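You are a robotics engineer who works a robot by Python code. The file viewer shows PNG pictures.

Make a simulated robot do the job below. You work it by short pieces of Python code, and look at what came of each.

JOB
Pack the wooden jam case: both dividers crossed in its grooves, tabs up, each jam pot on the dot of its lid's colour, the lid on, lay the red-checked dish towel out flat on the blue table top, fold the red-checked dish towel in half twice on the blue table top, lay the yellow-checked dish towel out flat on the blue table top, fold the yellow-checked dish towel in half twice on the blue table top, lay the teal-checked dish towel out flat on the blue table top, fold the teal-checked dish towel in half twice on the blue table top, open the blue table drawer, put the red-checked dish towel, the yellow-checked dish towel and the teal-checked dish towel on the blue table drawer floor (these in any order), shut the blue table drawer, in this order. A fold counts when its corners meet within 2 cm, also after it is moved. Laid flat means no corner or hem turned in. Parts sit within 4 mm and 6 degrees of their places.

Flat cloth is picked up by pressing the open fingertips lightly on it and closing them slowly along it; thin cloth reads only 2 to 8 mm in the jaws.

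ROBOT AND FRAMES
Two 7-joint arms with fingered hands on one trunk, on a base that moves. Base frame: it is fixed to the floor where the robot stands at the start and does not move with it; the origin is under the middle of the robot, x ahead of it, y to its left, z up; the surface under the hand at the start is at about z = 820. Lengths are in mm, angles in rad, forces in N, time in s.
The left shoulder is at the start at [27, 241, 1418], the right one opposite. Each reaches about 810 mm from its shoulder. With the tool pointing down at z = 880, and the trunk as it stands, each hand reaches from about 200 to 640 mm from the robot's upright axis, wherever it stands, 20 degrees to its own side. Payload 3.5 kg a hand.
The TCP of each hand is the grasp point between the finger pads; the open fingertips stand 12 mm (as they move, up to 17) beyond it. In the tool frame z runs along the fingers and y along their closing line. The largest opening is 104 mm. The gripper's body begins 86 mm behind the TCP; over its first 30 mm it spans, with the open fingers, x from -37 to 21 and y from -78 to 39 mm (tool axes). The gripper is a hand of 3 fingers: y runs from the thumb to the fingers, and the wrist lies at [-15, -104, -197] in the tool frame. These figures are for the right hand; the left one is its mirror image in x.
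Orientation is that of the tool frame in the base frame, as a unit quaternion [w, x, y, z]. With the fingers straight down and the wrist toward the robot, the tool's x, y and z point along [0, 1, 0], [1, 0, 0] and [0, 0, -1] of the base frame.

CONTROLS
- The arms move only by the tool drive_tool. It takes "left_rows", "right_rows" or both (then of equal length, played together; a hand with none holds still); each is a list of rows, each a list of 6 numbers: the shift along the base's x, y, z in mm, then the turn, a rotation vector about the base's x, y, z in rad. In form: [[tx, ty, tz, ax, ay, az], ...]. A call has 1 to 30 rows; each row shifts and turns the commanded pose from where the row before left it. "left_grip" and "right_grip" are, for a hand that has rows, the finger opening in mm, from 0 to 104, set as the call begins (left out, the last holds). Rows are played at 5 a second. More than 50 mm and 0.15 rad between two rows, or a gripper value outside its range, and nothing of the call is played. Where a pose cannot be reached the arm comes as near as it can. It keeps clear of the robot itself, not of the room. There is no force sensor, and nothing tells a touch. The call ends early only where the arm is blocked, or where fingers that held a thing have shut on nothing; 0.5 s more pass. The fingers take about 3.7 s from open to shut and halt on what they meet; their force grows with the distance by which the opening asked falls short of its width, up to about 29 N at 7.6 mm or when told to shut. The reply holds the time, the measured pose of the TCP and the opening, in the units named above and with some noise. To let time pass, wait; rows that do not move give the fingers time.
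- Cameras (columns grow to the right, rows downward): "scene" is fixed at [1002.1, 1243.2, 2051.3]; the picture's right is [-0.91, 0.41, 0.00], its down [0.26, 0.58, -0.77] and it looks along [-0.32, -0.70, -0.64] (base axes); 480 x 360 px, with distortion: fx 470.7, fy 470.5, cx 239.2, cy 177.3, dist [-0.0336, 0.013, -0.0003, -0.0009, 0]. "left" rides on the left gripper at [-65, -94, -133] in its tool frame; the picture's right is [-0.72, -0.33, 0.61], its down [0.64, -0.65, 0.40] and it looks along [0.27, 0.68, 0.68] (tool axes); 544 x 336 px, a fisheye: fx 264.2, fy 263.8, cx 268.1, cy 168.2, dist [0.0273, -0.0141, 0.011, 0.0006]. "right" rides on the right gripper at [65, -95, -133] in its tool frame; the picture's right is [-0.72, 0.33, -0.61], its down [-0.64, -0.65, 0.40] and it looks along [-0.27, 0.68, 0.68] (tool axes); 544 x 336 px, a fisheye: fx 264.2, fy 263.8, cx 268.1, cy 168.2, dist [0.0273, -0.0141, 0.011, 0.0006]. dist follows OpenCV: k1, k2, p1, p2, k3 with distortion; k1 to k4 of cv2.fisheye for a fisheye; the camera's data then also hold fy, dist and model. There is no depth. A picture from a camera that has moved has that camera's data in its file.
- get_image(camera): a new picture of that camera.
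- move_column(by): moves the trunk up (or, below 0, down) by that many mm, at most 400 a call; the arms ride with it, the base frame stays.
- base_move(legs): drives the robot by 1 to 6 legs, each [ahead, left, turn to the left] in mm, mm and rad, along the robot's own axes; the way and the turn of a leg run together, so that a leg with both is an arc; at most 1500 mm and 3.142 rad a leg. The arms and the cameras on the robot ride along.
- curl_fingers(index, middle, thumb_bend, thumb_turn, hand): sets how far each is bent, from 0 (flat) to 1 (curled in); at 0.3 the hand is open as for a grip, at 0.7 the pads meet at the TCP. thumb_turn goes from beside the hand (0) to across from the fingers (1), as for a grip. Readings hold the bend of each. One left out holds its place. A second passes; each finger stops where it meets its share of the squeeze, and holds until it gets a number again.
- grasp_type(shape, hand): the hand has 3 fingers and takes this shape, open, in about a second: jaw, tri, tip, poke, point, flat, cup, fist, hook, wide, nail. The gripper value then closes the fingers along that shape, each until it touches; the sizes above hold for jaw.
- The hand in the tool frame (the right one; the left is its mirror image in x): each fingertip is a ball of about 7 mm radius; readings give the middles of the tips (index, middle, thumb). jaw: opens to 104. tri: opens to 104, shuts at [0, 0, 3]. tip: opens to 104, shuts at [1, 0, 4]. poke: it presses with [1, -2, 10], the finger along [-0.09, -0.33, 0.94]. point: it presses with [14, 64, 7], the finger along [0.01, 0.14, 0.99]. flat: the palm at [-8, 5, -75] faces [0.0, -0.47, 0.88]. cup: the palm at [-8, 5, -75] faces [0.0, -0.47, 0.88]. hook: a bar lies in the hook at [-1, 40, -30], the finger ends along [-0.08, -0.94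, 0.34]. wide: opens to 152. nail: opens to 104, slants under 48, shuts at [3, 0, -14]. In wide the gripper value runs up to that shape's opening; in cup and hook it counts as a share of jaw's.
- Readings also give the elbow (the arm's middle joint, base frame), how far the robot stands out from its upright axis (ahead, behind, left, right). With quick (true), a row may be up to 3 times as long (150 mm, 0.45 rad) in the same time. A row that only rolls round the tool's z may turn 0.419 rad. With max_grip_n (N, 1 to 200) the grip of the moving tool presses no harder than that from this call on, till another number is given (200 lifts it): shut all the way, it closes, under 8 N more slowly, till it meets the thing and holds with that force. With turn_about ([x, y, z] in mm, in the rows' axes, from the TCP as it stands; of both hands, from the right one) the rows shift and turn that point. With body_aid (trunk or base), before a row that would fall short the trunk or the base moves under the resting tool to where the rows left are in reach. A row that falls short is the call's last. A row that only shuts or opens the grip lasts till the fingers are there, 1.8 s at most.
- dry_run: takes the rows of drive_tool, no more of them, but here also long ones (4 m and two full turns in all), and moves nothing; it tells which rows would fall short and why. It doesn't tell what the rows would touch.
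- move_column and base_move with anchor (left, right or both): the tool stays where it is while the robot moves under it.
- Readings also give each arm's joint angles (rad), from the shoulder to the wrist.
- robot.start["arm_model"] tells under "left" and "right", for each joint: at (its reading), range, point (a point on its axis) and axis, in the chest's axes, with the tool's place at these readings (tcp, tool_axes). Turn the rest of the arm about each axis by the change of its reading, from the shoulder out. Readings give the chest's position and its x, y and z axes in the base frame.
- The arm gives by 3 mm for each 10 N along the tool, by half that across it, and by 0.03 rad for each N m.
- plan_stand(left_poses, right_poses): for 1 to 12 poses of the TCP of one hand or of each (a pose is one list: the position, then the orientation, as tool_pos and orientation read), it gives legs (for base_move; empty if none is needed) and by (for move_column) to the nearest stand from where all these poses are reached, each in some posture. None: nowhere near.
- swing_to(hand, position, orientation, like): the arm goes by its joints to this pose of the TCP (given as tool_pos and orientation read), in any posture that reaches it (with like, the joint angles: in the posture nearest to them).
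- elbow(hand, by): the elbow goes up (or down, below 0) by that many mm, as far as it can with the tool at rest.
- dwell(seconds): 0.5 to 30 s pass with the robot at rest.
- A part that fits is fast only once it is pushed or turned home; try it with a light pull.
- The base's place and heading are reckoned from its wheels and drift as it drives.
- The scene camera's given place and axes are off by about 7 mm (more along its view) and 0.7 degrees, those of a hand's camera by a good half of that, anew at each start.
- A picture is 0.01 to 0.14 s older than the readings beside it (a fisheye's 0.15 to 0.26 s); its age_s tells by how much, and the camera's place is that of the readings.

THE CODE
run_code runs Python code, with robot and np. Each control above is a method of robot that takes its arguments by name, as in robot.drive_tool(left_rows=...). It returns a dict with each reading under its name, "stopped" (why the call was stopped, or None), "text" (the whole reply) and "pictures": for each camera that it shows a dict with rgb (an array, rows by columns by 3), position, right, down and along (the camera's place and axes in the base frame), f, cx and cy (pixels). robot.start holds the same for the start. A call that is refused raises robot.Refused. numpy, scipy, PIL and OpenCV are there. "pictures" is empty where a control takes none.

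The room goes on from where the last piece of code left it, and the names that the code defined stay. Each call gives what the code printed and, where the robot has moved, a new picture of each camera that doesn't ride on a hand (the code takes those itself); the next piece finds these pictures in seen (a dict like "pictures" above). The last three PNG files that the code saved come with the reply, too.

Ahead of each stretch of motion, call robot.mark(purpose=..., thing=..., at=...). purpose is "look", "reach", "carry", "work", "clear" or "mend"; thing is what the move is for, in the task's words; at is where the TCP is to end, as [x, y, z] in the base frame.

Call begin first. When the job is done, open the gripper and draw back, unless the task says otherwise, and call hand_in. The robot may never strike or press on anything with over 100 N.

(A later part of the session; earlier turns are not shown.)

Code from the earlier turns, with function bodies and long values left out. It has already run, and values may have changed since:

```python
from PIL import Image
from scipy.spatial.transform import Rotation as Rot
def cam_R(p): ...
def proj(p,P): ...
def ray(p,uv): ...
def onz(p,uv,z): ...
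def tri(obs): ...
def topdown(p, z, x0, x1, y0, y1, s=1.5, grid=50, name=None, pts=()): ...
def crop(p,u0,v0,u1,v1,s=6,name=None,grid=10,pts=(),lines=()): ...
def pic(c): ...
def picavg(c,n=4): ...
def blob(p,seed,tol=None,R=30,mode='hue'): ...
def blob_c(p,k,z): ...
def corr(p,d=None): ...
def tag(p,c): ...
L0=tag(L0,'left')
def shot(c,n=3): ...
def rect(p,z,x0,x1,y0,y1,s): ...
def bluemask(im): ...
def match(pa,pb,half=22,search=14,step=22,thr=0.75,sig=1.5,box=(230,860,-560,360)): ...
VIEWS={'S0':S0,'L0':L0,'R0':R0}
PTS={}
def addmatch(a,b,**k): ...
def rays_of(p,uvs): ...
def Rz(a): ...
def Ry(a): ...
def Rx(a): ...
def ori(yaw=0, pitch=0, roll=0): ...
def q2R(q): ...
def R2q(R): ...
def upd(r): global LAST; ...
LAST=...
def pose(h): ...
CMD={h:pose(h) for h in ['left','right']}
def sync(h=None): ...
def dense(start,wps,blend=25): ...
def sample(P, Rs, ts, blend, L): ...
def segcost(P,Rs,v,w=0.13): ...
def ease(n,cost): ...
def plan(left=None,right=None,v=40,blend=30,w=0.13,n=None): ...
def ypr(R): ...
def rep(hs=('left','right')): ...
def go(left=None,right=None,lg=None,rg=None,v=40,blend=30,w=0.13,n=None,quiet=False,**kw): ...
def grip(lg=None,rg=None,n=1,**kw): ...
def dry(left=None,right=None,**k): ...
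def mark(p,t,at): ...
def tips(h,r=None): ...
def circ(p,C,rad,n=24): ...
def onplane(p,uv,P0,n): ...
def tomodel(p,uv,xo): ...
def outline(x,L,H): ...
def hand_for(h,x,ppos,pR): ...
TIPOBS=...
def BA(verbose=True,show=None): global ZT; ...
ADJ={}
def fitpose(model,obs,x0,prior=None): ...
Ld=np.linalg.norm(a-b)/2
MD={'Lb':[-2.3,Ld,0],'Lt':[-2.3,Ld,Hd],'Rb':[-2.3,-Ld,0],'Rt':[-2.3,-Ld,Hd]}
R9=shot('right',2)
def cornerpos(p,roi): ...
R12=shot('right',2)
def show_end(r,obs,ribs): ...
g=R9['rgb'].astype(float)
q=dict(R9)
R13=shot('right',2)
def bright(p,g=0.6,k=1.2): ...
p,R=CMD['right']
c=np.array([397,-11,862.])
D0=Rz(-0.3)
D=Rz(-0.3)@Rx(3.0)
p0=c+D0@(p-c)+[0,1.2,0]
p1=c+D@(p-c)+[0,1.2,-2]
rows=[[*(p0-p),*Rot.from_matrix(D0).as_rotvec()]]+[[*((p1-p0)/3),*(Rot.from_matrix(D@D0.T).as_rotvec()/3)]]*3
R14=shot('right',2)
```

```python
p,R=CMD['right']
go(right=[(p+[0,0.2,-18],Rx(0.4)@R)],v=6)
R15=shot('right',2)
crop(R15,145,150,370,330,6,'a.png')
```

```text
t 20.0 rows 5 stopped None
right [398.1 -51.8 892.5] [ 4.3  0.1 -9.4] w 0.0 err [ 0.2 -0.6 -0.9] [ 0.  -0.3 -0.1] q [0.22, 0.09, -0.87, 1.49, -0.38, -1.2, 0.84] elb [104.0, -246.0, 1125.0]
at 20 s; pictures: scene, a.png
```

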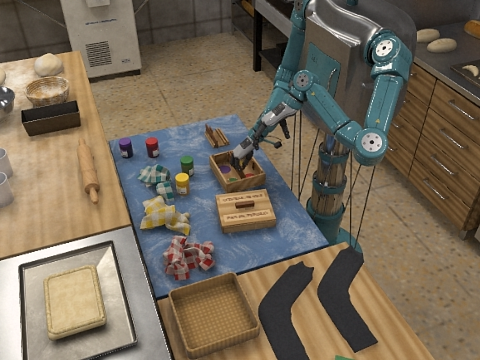

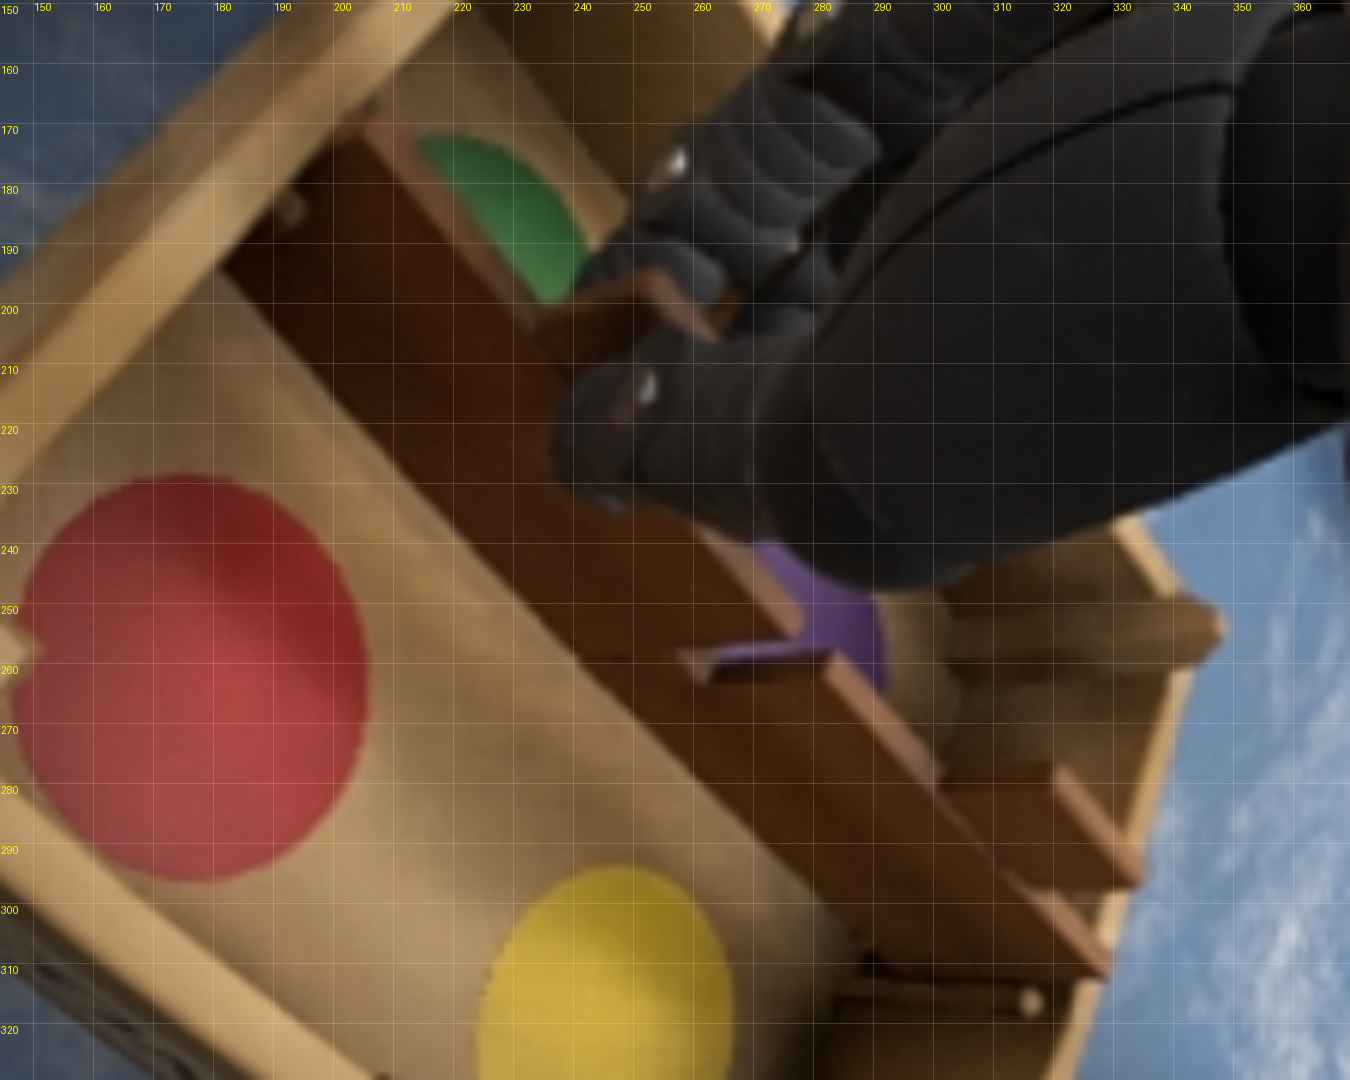

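```python
p,R=CMD['right']
go(right=[(p+[0,0.3,-16],R)],v=7)
R16=shot('right',2)
mark('clear','long divider',p+[0,0,50])
grip(rg=22)
R17=shot('right',2)
crop(R16,145,150,370,330,4,'a.png');crop(R17,145,150,370,330,4,'b.png')
```

```text
t 20.9 rows 4 stopped None
right [398.5 -50.4 879.9] [ 4.3  0.4 -9.4] w 0.0 err [0.6 0.5 2.5] [ 0.1 -0.6 -0.1] q [0.22, 0.08, -0.87, 1.43, -0.39, -1.15, 0.86] elb [104.0, -243.0, 1125.0]
t 22.4 stopped None [('right', 21.0, [397.9, -50.9, 876.8])]
at 22 s; pictures: scene, a.png, b.png
```

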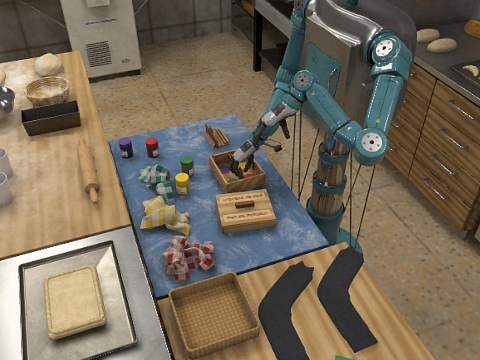

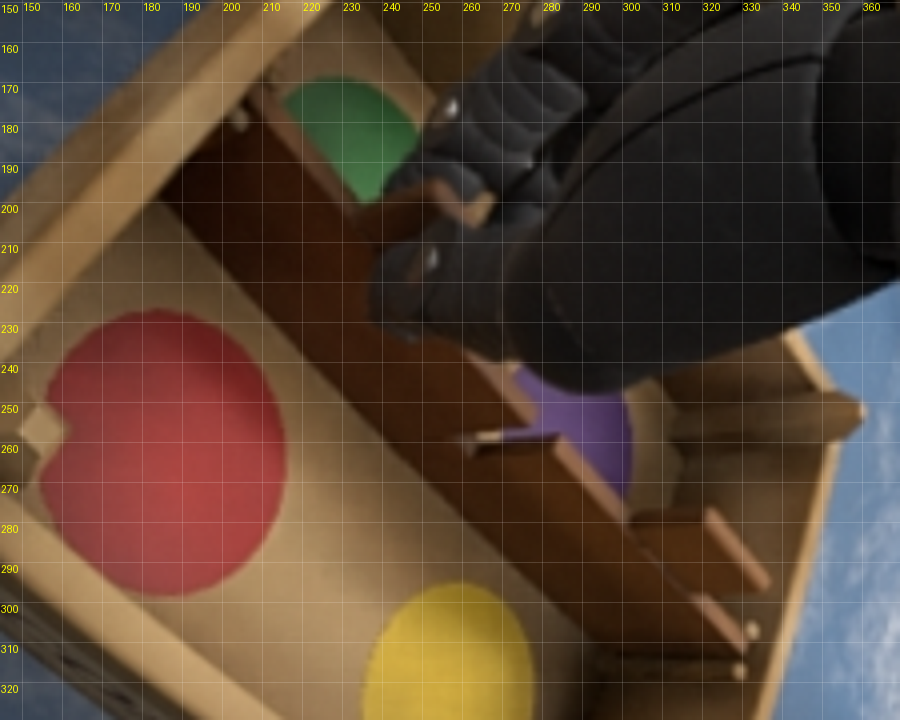

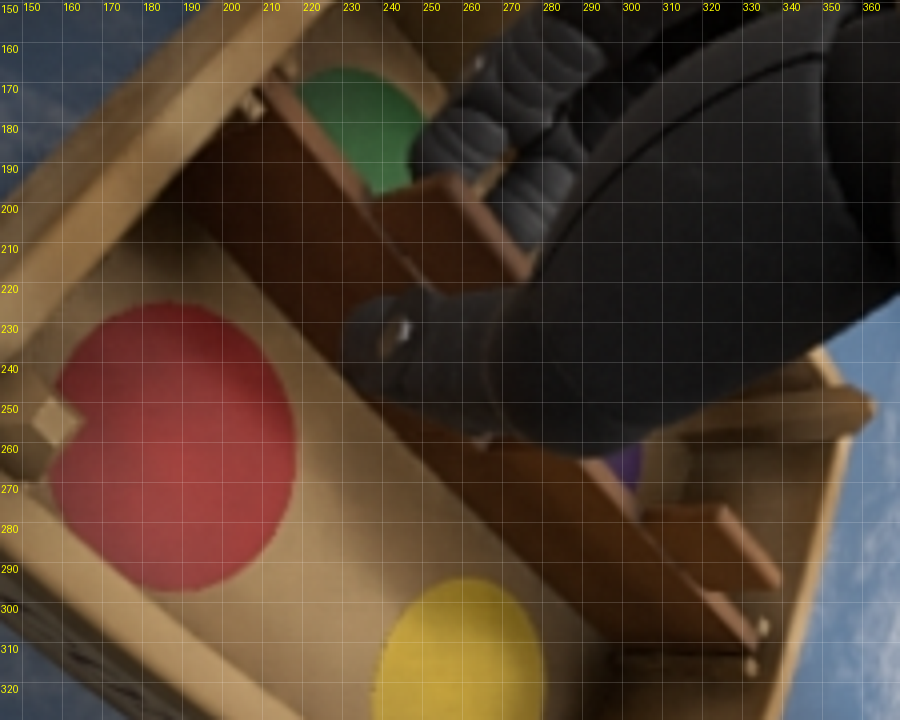

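```python
p,R=CMD['right']
mark('reach','short divider',[399.7,-364.6,915])
go(right=[(p+[0,0,50],R),([399,-120,945],ori(2,0,-5)),([399.7,-335,945],ori(-1.2)),([399.7,-364.6,918],ori(-1.2))],rg=30,v=45,blend=25)
R18=shot('right'); VIEWS['R18']=R18; L8=shot('left')
Image.fromarray(R18['rgb']).resize((1632,1008),Image.BICUBIC).save('a.png')
crop(R18,170,160,350,310,7,'b.png',pts=tips('right'))
crop(L8,415,75,544,245,7,'c.png')
```

```text
t 24.9 rows 10 stopped None
right [ 399.7 -365.2  917.4] [-1.5  0.2  0. ] w 29.2 err [ 0.  -0.6 -0.6] [-0.  -0.2 -0.3] q [-0.02, 0.85, -0.43, 1.7, 0.39, -0.73, 0.62] elb [44.0, -459.0, 1209.0]
at 25 s; pictures: scene, a.png, b.png, c.png
```

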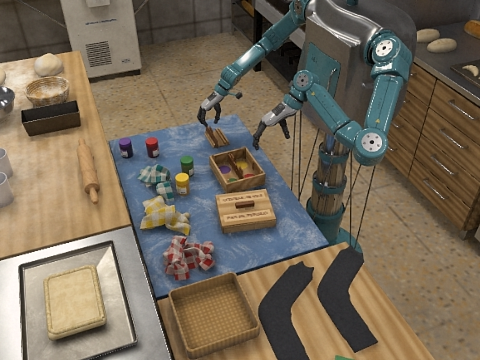

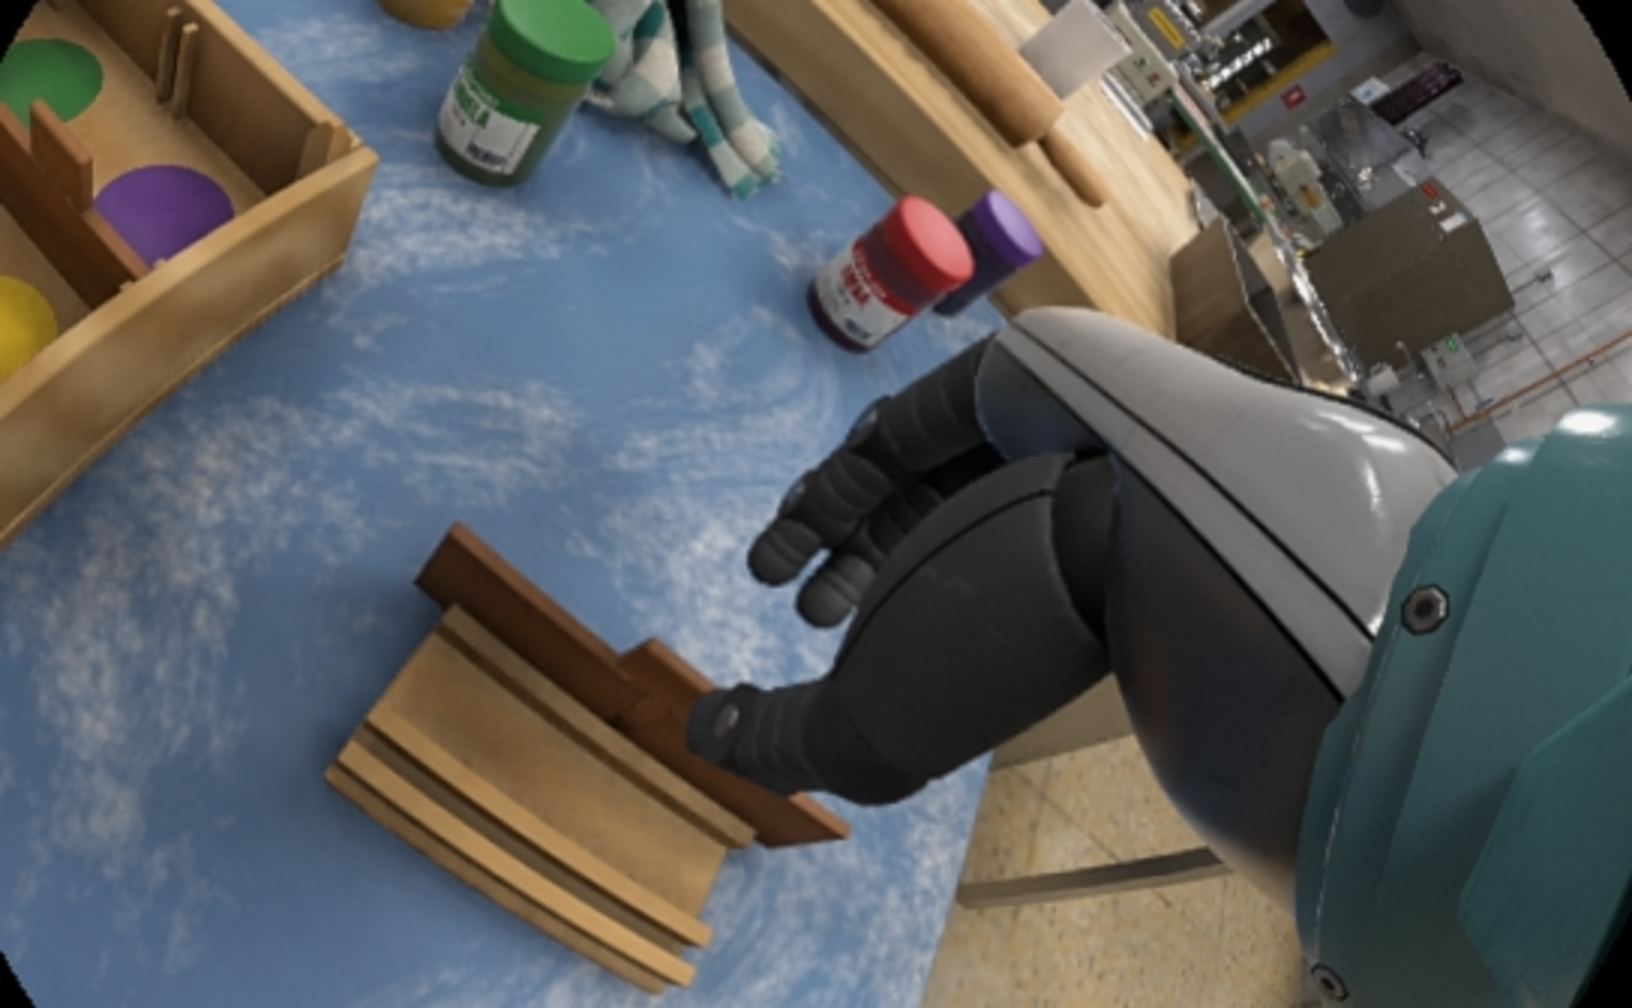

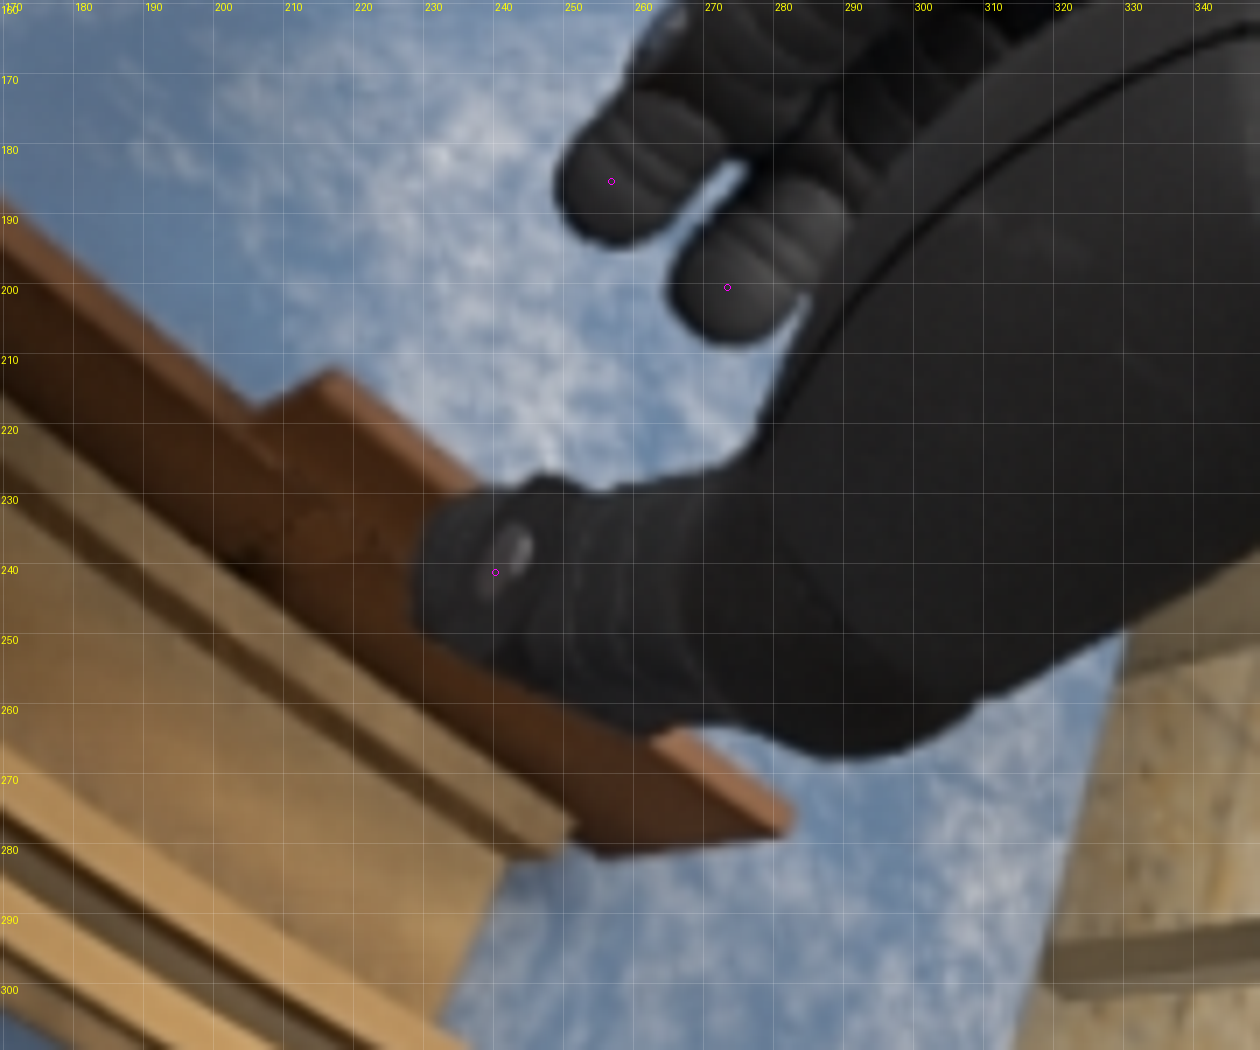

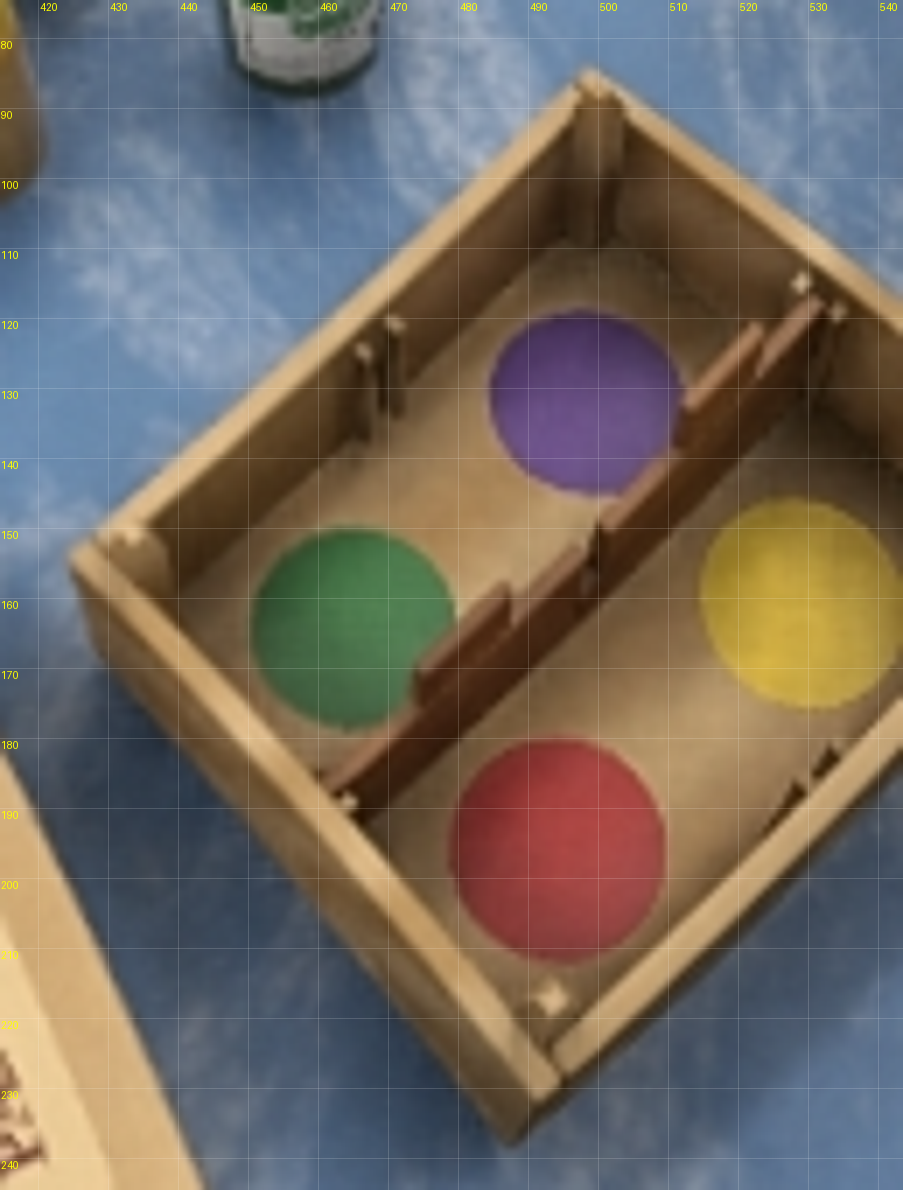

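```python
print(addmatch('R18','R1'),addmatch('R18','R2'),addmatch('R18','R0'))
TIPOBS+= [('right',tuple(LAST['right_fingertips'][0]),(257.7,186)),('right',tuple(LAST['right_fingertips'][1]),(273.7,200.3))]
X=BA(show=['rib','c','dot'])
l=ADJ['L0']
def l_shift(seed,z,R=19):
    a=blob_c(l,blob(L0,seed,R=R),z)[1]; q=dict(l); q['rgb']=L8['rgb']; b=blob_c(q,blob(q,seed,R=R),z)[1]; return a,b,b-a
print(l_shift((495,196),826),l_shift((465,163),826),l_shift((498,132),826))
print('table shift',[ (np.round(m[3]),m[2].round(1)) for m in match(L0,L8)][::12])
crop(R18,128,165,165,205,14,'a.png')
r=ADJ['R18']; zt=X['shortLtop'][0][2]
print(X['shortLtop'],X['shortLbot'],X['shorttabL'])
for n,uv,z in [('Rt',(281.7,279.3),zt),('Rb',(255.7,282.3),825),('tabL',(215,215),884),('tabbase',(205,221),zt)]: print(n,onz(r,uv,z).round(1))
```

```text
54 46 38
scene [  1.9   4.7 -21.4] [ 0.46 -0.3  -0.12] sd [4.  3.7 4.7] [0.11 0.12 0.13]
left [-4.2  2.6  5.7] [ 0.18 -0.16 -0.29] sd [1.3 1.2 1.4] [0.12 0.12 0.11]
right [ 2.2  2.3 -4. ] [ 0.3  -0.28  0.47] sd [0.4 0.5 1.5] [0.08 0.08 0.08]
ZT 817.6 1.1 plane rms 0.8 526 tips [[-1.3, 0.6], [-0.3, 1.1], [0.5, -1.6], [-0.1, -0.4], [-0.5, -0.7], [-0.0, 0.3]]
{'S0': [-0.0, -0.0, -0.0], 'L0': [0.2, 0.4, -0.1], 'R0': [0.4, 0.2, -0.6], 'R1': [0.5, 0.1, -0.5], 'R2': [-0.9, -0.1, 1.2], 'R4': [-0.4, -1.3, -0.1], 'R5': [0.5, -0.8, -0.6], 'R7': [-0.0, 1.1, 0.4], 'R8': [-0.4, 0.3, 0.5], 'R18': [0.2, 0.1, -0.2]}
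dot_green [435.1 -55.2 826.1] [0.1 0.1 0.1]
dot_red [359.  -53.1 826.7] [0.1 0.1 0.1]
dot_purple [ 432.4 -145.3  826.3] [0.2 0.1 0.5 0.1]
dot_yellow [ 357.2 -143.3  825.4] [0.  0.1]
cFL [481.   -4.  874.4] [0.4 0.2 0.5 0.2]
cFR [ 475.7 -199.3  872.8] [0.3 0.4 0.4 0.1]
cNR [ 310.6 -195.1  873.6] [0.4 0.7 0.2]
cNL [3.151e+02 4.000e-01 8.754e+02] [0.3 0.3 0.2]
ribFl [468.8 -95.5 867.8] [0.1 0.1 0.2]
ribFr [ 468.1 -106.9  867.8] [0.  0.1 0. ]
ribRf [ 399.  -186.4  868.1] [0.1 0.3 0.3 0.1]
ribRn [ 387.2 -186.   868.4] [0.5 0.2 0.4 1.  0.3 1.1]
ribLn [392.3 -11.7 867.2] [0.  0.4 0.5 0.5 1.1 1.2]
ribLf [404.2 -11.5 867.3] [0.2 0.2]
ribNl [324.1 -91.7 867.8] [0.3 0.3 0.2]
ribNr [ 323.9 -103.2  867.2] [0.4 0.4]
(array([359.1, -53.5]), array([360.2, -52. ]), array([1.1, 1.5])) (array([435.2, -55.4]), array([437.7, -53.8]), array([2.5, 1.6])) (array([ 432.7, -145.6]), array([ 434.2, -144.1]), array([1.5, 1.5]))
table shift [(array([824., 126.]), array([-0. ,  0.2])), (array([ 758., -358.]), array([ 0.8, -0.4])), (array([648., -28.]), array([0.4, 0.1])), (array([ 626., -424.]), array([ 0.5, -0.2])), (array([ 604., -358.]), array([ 0., -0.])), (array([ 582., -314.]), array([0.1, 0. ])), (array([560., -50.]), array([0.5, 0.3])), (array([538., 258.]), array([0.2, 0.5])), (array([ 538., -380.]), array([ 0.2, -0. ])), (array([ 494., -314.]), array([ 0.2, -0.2])), (array([318., 126.]), array([-0. ,  0.1])), (array([274.,  82.]), array([-0.1, -0.1]))]
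(array([ 398.8, -294. ,  865.5]), array([0.1, 0.1])) (array([ 399.2, -294.1,  824.9]), array([0. , 0.1, 0.1])) (array([ 399.1, -350.7,  883.9]), array([0.3, 0.4]))
Rt [ 394.  -441.3  865.5]
Rb [ 394.3 -440.9  825. ]
tabL [ 398.6 -350.8  884. ]
tabbase [ 399.  -351.3  865.5]
at 25 s; pictures: a.png
```

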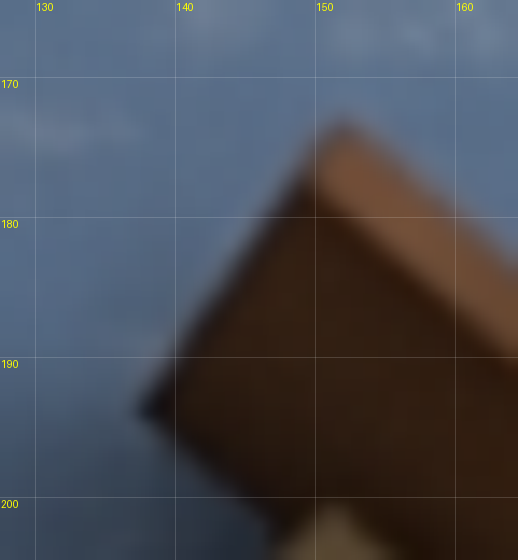

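```python
a=onz(r,(149.2,176.8),zt); b=onz(r,(281.7,279.3),zt); print(a,b,onz(r,(137.3,194),825))
Ls=np.linalg.norm(a-b)/2; Hs=40.6
MS={'Lb':[-2.3,Ls,0],'Lt':[-2.3,Ls,Hs],'Rb':[-2.3,-Ls,0],'Rt':[-2.3,-Ls,Hs],'tL':[-1.7,16.5,Hs+18.8]}
xs=fitpose(MS,[(r,'Lb',(137.3,194)),(r,'Lt',(149.2,176.8)),(r,'Rb',(255.7,282.3)),(r,'Rt',(281.7,279.3)),(r,'tL',(215,215))],[399,-367,825,0,0,0]); print(Ls)
yw=np.degrees(xs[5])
tp=np.array([xs[0],xs[1]+1.0,879.5])
dry(right=[(tp,ori(yw)),(tp+[0,0,75],ori(yw)),([397,-98,960],ori(88.5)),([397,-98,880],ori(88.5))])
mark('reach','short divider',tp)
go(right=[(tp,ori(yw))],v=20)
grip(rg=0)
print(LAST['right_fingertips'])
R19=shot('right',2); crop(R19,140,130,350,310,6,'a.png',pts=tips('right'))
```

```text
[ 399.61376124 -294.72139054  865.5       ] [ 394.00604402 -441.315264    865.5       ] [ 399.02772382 -294.62744767  825.        ]
res [0.2, -0.1, -0.3, -0.2, 0.1, 0.4, -0.1, -0.5, 0.1, 0.3]
pos [ 399.2 -368.1  824.3] rot deg [-0.38  0.57 -2.24] sd [0.4 0.3 0.6 0.3 0.4 0.2]
73.35054571811574
19 every row is in reach
right fingertips at the last pose, as now bent (base frame): [[391.0, -75.0, 875.0], [408.0, -76.0, 875.0], [396.0, -121.0, 876.0]]
t 26.0 rows 4 stopped None
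right [ 399.  -366.9  878.8] [-2.3  0.2  0. ] w 29.2 err [-0.2  0.2 -0.7] [-0.  -0.2 -0. ] q [-0.01, 0.77, -0.46, 1.55, 0.34, -0.64, 0.6] elb [47.0, -442.0, 1192.0]
t 28.1 stopped None [('right', 0.0, [399.2, -367.1, 879.2])]
[[7.0, 4.5, 2.8], [-5.7, 6.3, 3.4], [1.5, -7.5, 2.9]]
at 28 s; pictures: scene, a.png
```

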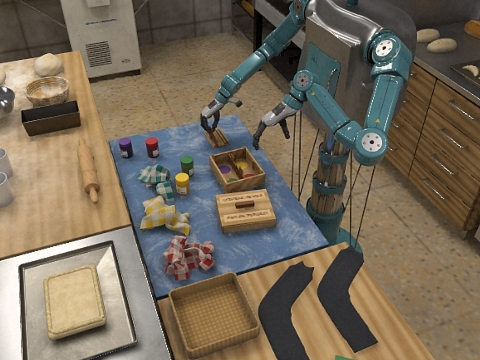

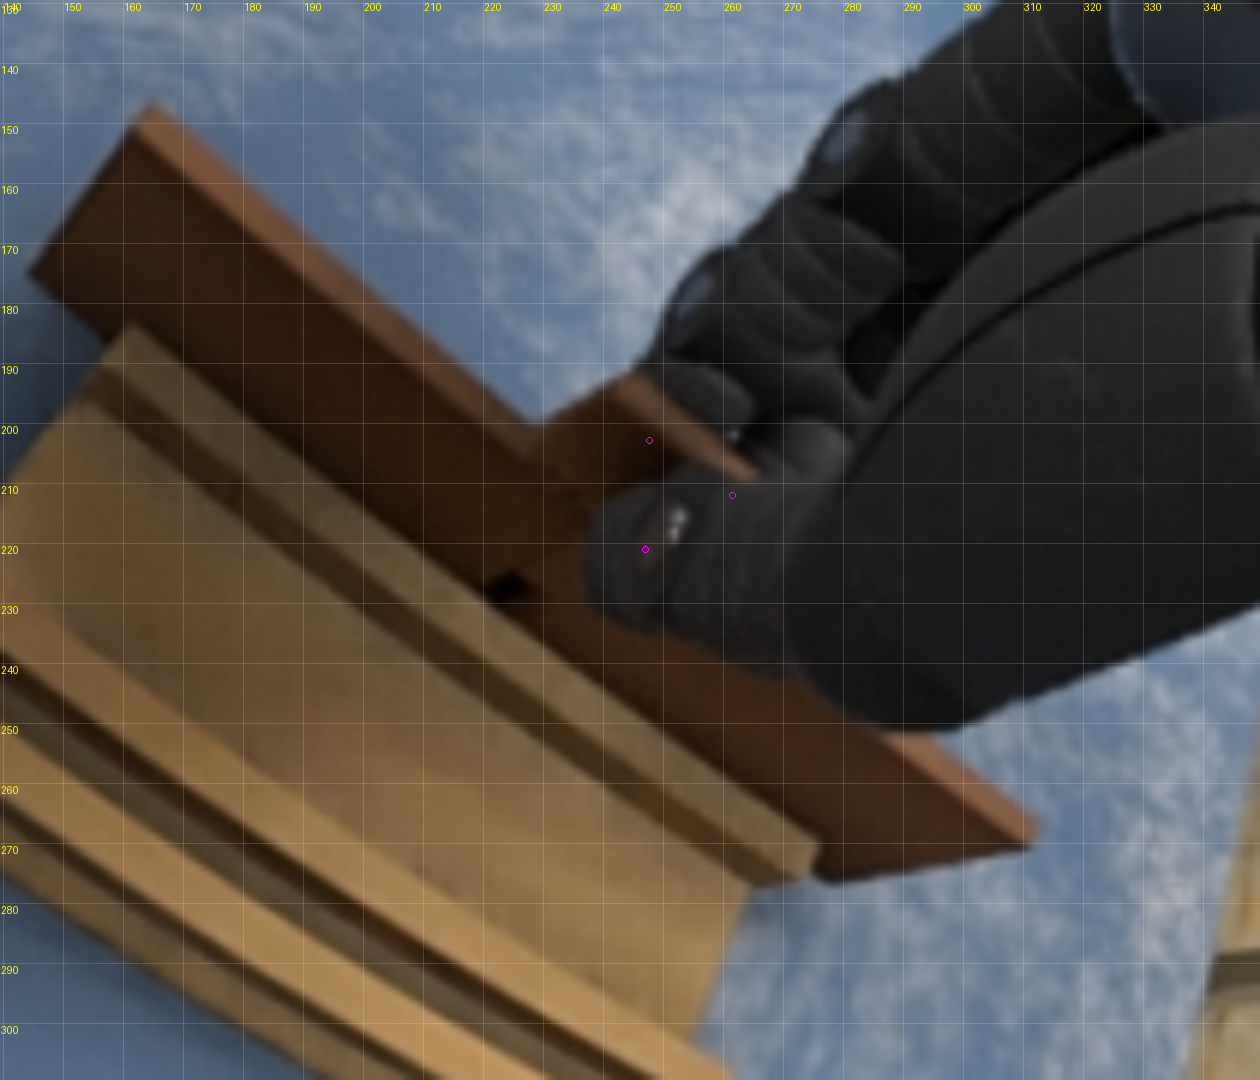

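```python
p,R=CMD['right']
mark('carry','short divider',[396,-97.8,936])
go(right=[(p+[0,0,35],R),(p+[0,30,80],ori(8)),([396,-105,960],ori(88.5)),([396,-97.8,937],ori(88.5))],v=40,blend=20)
R20=shot('right'); L9=shot('left'); VIEWS['R20']=R20
Image.fromarray(R20['rgb']).resize((1632,1008),Image.BICUBIC).save('a.png')
crop(R20,110,120,350,320,6,'b.png')
crop(L9,440,100,544,215,10,'c.png')
```

```text
t 31.8 rows 16 stopped None
right [395.6 -97.7 935.6] [88.4  0.2  0. ] w 0.0 err [-0.4  0.1 -1.4] [ 0.2 -0.  -0.1] q [0.63, 0.53, -1.05, 1.42, 1.35, -0.98, -1.02] elb [195.0, -371.0, 1202.0]
at 32 s; pictures: scene, a.png, b.png, c.png
```

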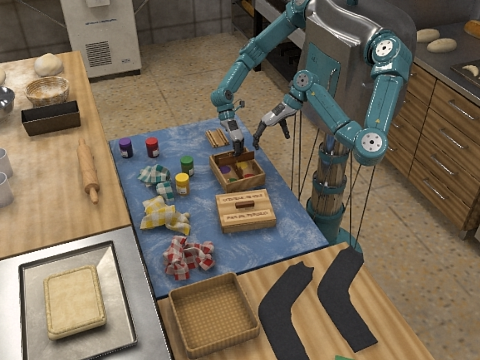

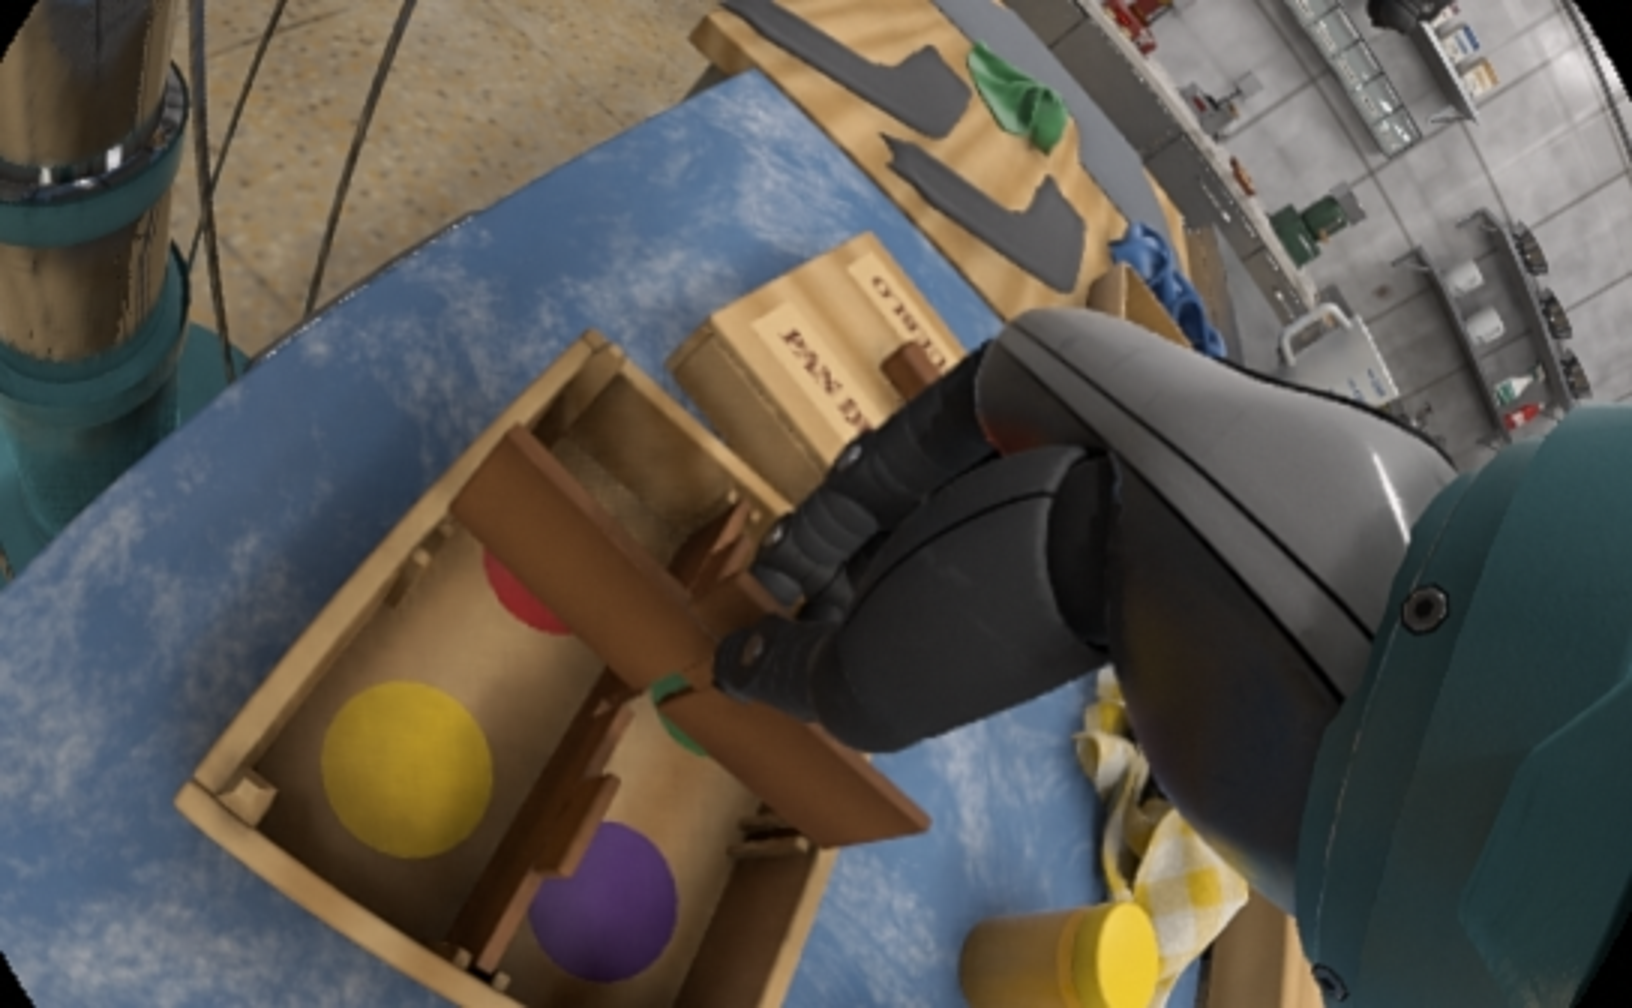

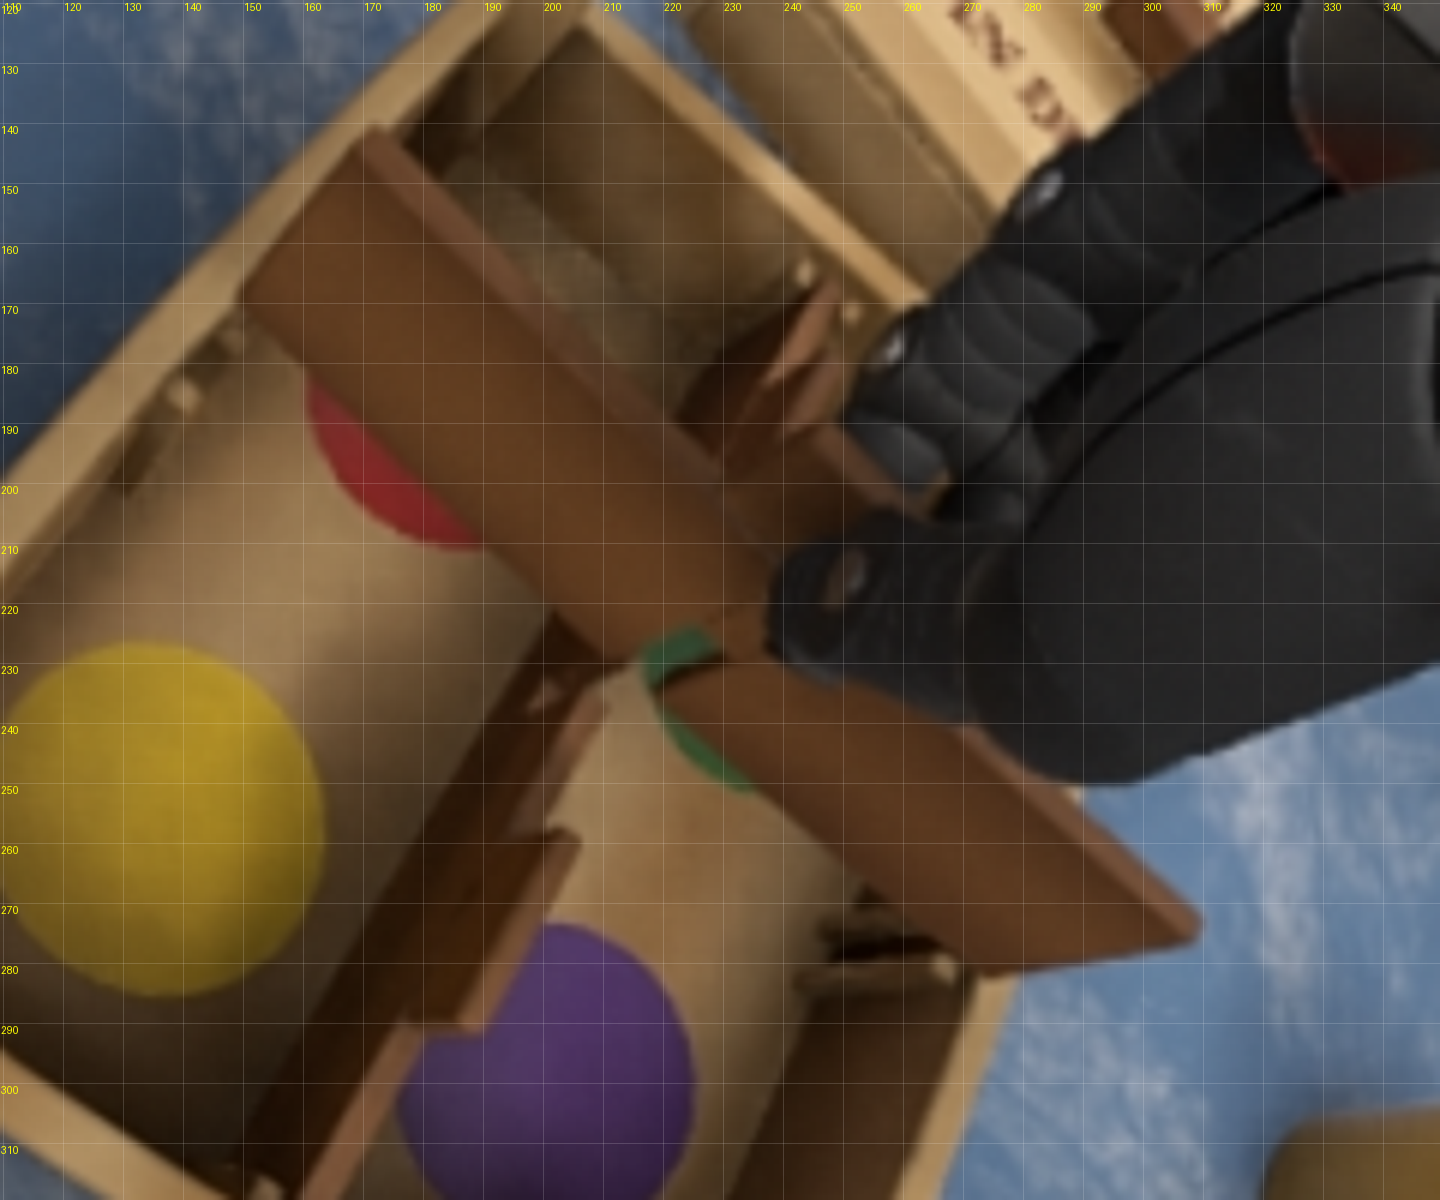

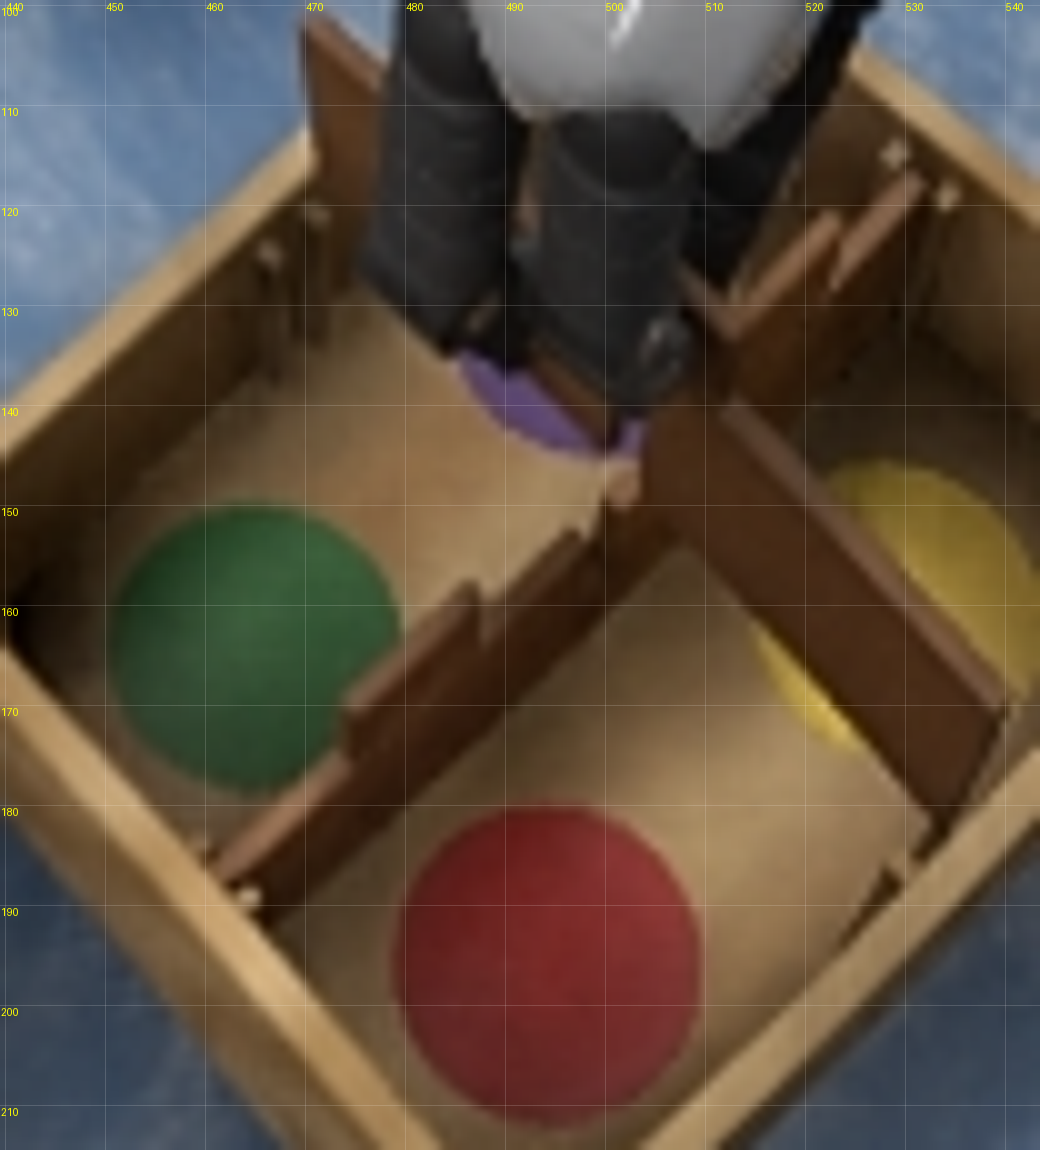

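```python
print(addmatch('R20','L0'),addmatch('R20','R4'),addmatch('R20','R0'),addmatch('R20','R1'),addmatch('R20','R8'))
PTS['lidNR'].append(('R20',(236.3,105.7))); PTS['lidNL'].append(('R20',(290.3,76)))
X=BA(show=['rib','lid'])
# case model (origin floor centre)
C0=np.mean([X[k][0] for k in X if k.startswith('rib')],0); print(C0)
MC={}
for k,(a,b) in dict(ribFl=(72.3,5.75),ribFr=(72.3,-5.75),ribNl=(-72.3,5.75),ribNr=(-72.3,-5.75),ribLf=(5.8,87.4),ribLn=(-5.8,87.4),ribRf=(5.8,-87.4),ribRn=(-5.8,-87.4)).items(): MC[k]=[a,b,41.6]
MC.update(green=[37.8,45.1,0],red=[-37.8,45.1,0],purple=[37.8,-45.1,0],yellow=[-37.8,-45.1,0])
r=ADJ['R20']
cy_=blob_c(r,blob(r,(135,256),R=36,tol=0.1),826); print(cy_)
crop(bright(R20,0.8,1.1),125,130,195,200,14,'a.png'); crop(bright(R20,0.8,1.1),235,250,320,300,14,'b.png'); crop(bright(R20,0.8,1.1),135,205,245,336,8,'c.png')
```

```text
18 7 6 2 5
scene [  3.3   4.9 -19.9] [ 0.45 -0.26 -0.15] sd [3.9 3.7 4.6] [0.11 0.12 0.13]
left [-4.5  3.   6.2] [ 0.17 -0.24 -0.25] sd [1.1 1.  1.1] [0.12 0.11 0.1 ]
right [ 2.2  2.3 -4.1] [ 0.33 -0.3   0.54] sd [0.4 0.4 0.8] [0.07 0.07 0.07]
ZT 817.5 0.8 plane rms 0.79 564 tips [[-1.3, 0.5], [-0.4, 1.0], [0.4, -1.7], [-0.1, -0.5], [-0.5, -0.8], [-0.1, 0.2]]
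{'S0': [0.0, 0.0, -0.0], 'L0': [0.2, 0.4, -0.2], 'R0': [0.4, 0.4, -0.6], 'R1': [0.4, 0.1, -0.4], 'R2': [-1.0, -0.2, 1.2], 'R4': [-0.4, -1.3, -0.3], 'R5': [0.5, -0.9, -0.8], 'R7': [-0.1, 1.0, 0.3], 'R8': [-0.4, 0.2, 0.3], 'R18': [0.2, 0.1, -0.1], 'R20': [0.2, 0.1, 0.5]}
lidFR [538.4  20.3 857.5] [0.3 0.4 0.1]
lidFL [578.6 179.9 859.1] [0.5 0.2 0.2]
lidNL [388.3 227.3 859.9] [0.3 0.1 0.1]
lidNR [348.2  67.2 857.7] [0.4 0.5 0.4 0.2]
ribFl [468.6 -95.5 867.6] [0.1 0.1 0.1]
ribFr [ 467.9 -107.   867.7] [0.  0.1 0. ]
ribRf [ 398.7 -186.5  868.2] [0.  0.3 0.3 0.1]
ribRn [ 387.  -186.1  868.5] [0.5 0.2 0.4 1.  0.3 1.1]
ribLn [392.  -11.8 867.1] [0.1 0.4 0.4 0.5 1.1 1.2]
ribLf [404.  -11.6 867.1] [0.2 0.2]
ribNl [323.9 -91.7 867.7] [0.3 0.3 0.2]
ribNr [ 323.7 -103.3  867.2] [0.4 0.4]
[395.725  -99.1875 867.6375]
(array([136.38968154, 256.72981221]), array([ 357.4, -142.9]), np.float64(27.9), np.float64(0.84))
at 32 s; pictures: a.png, b.png, c.png
```

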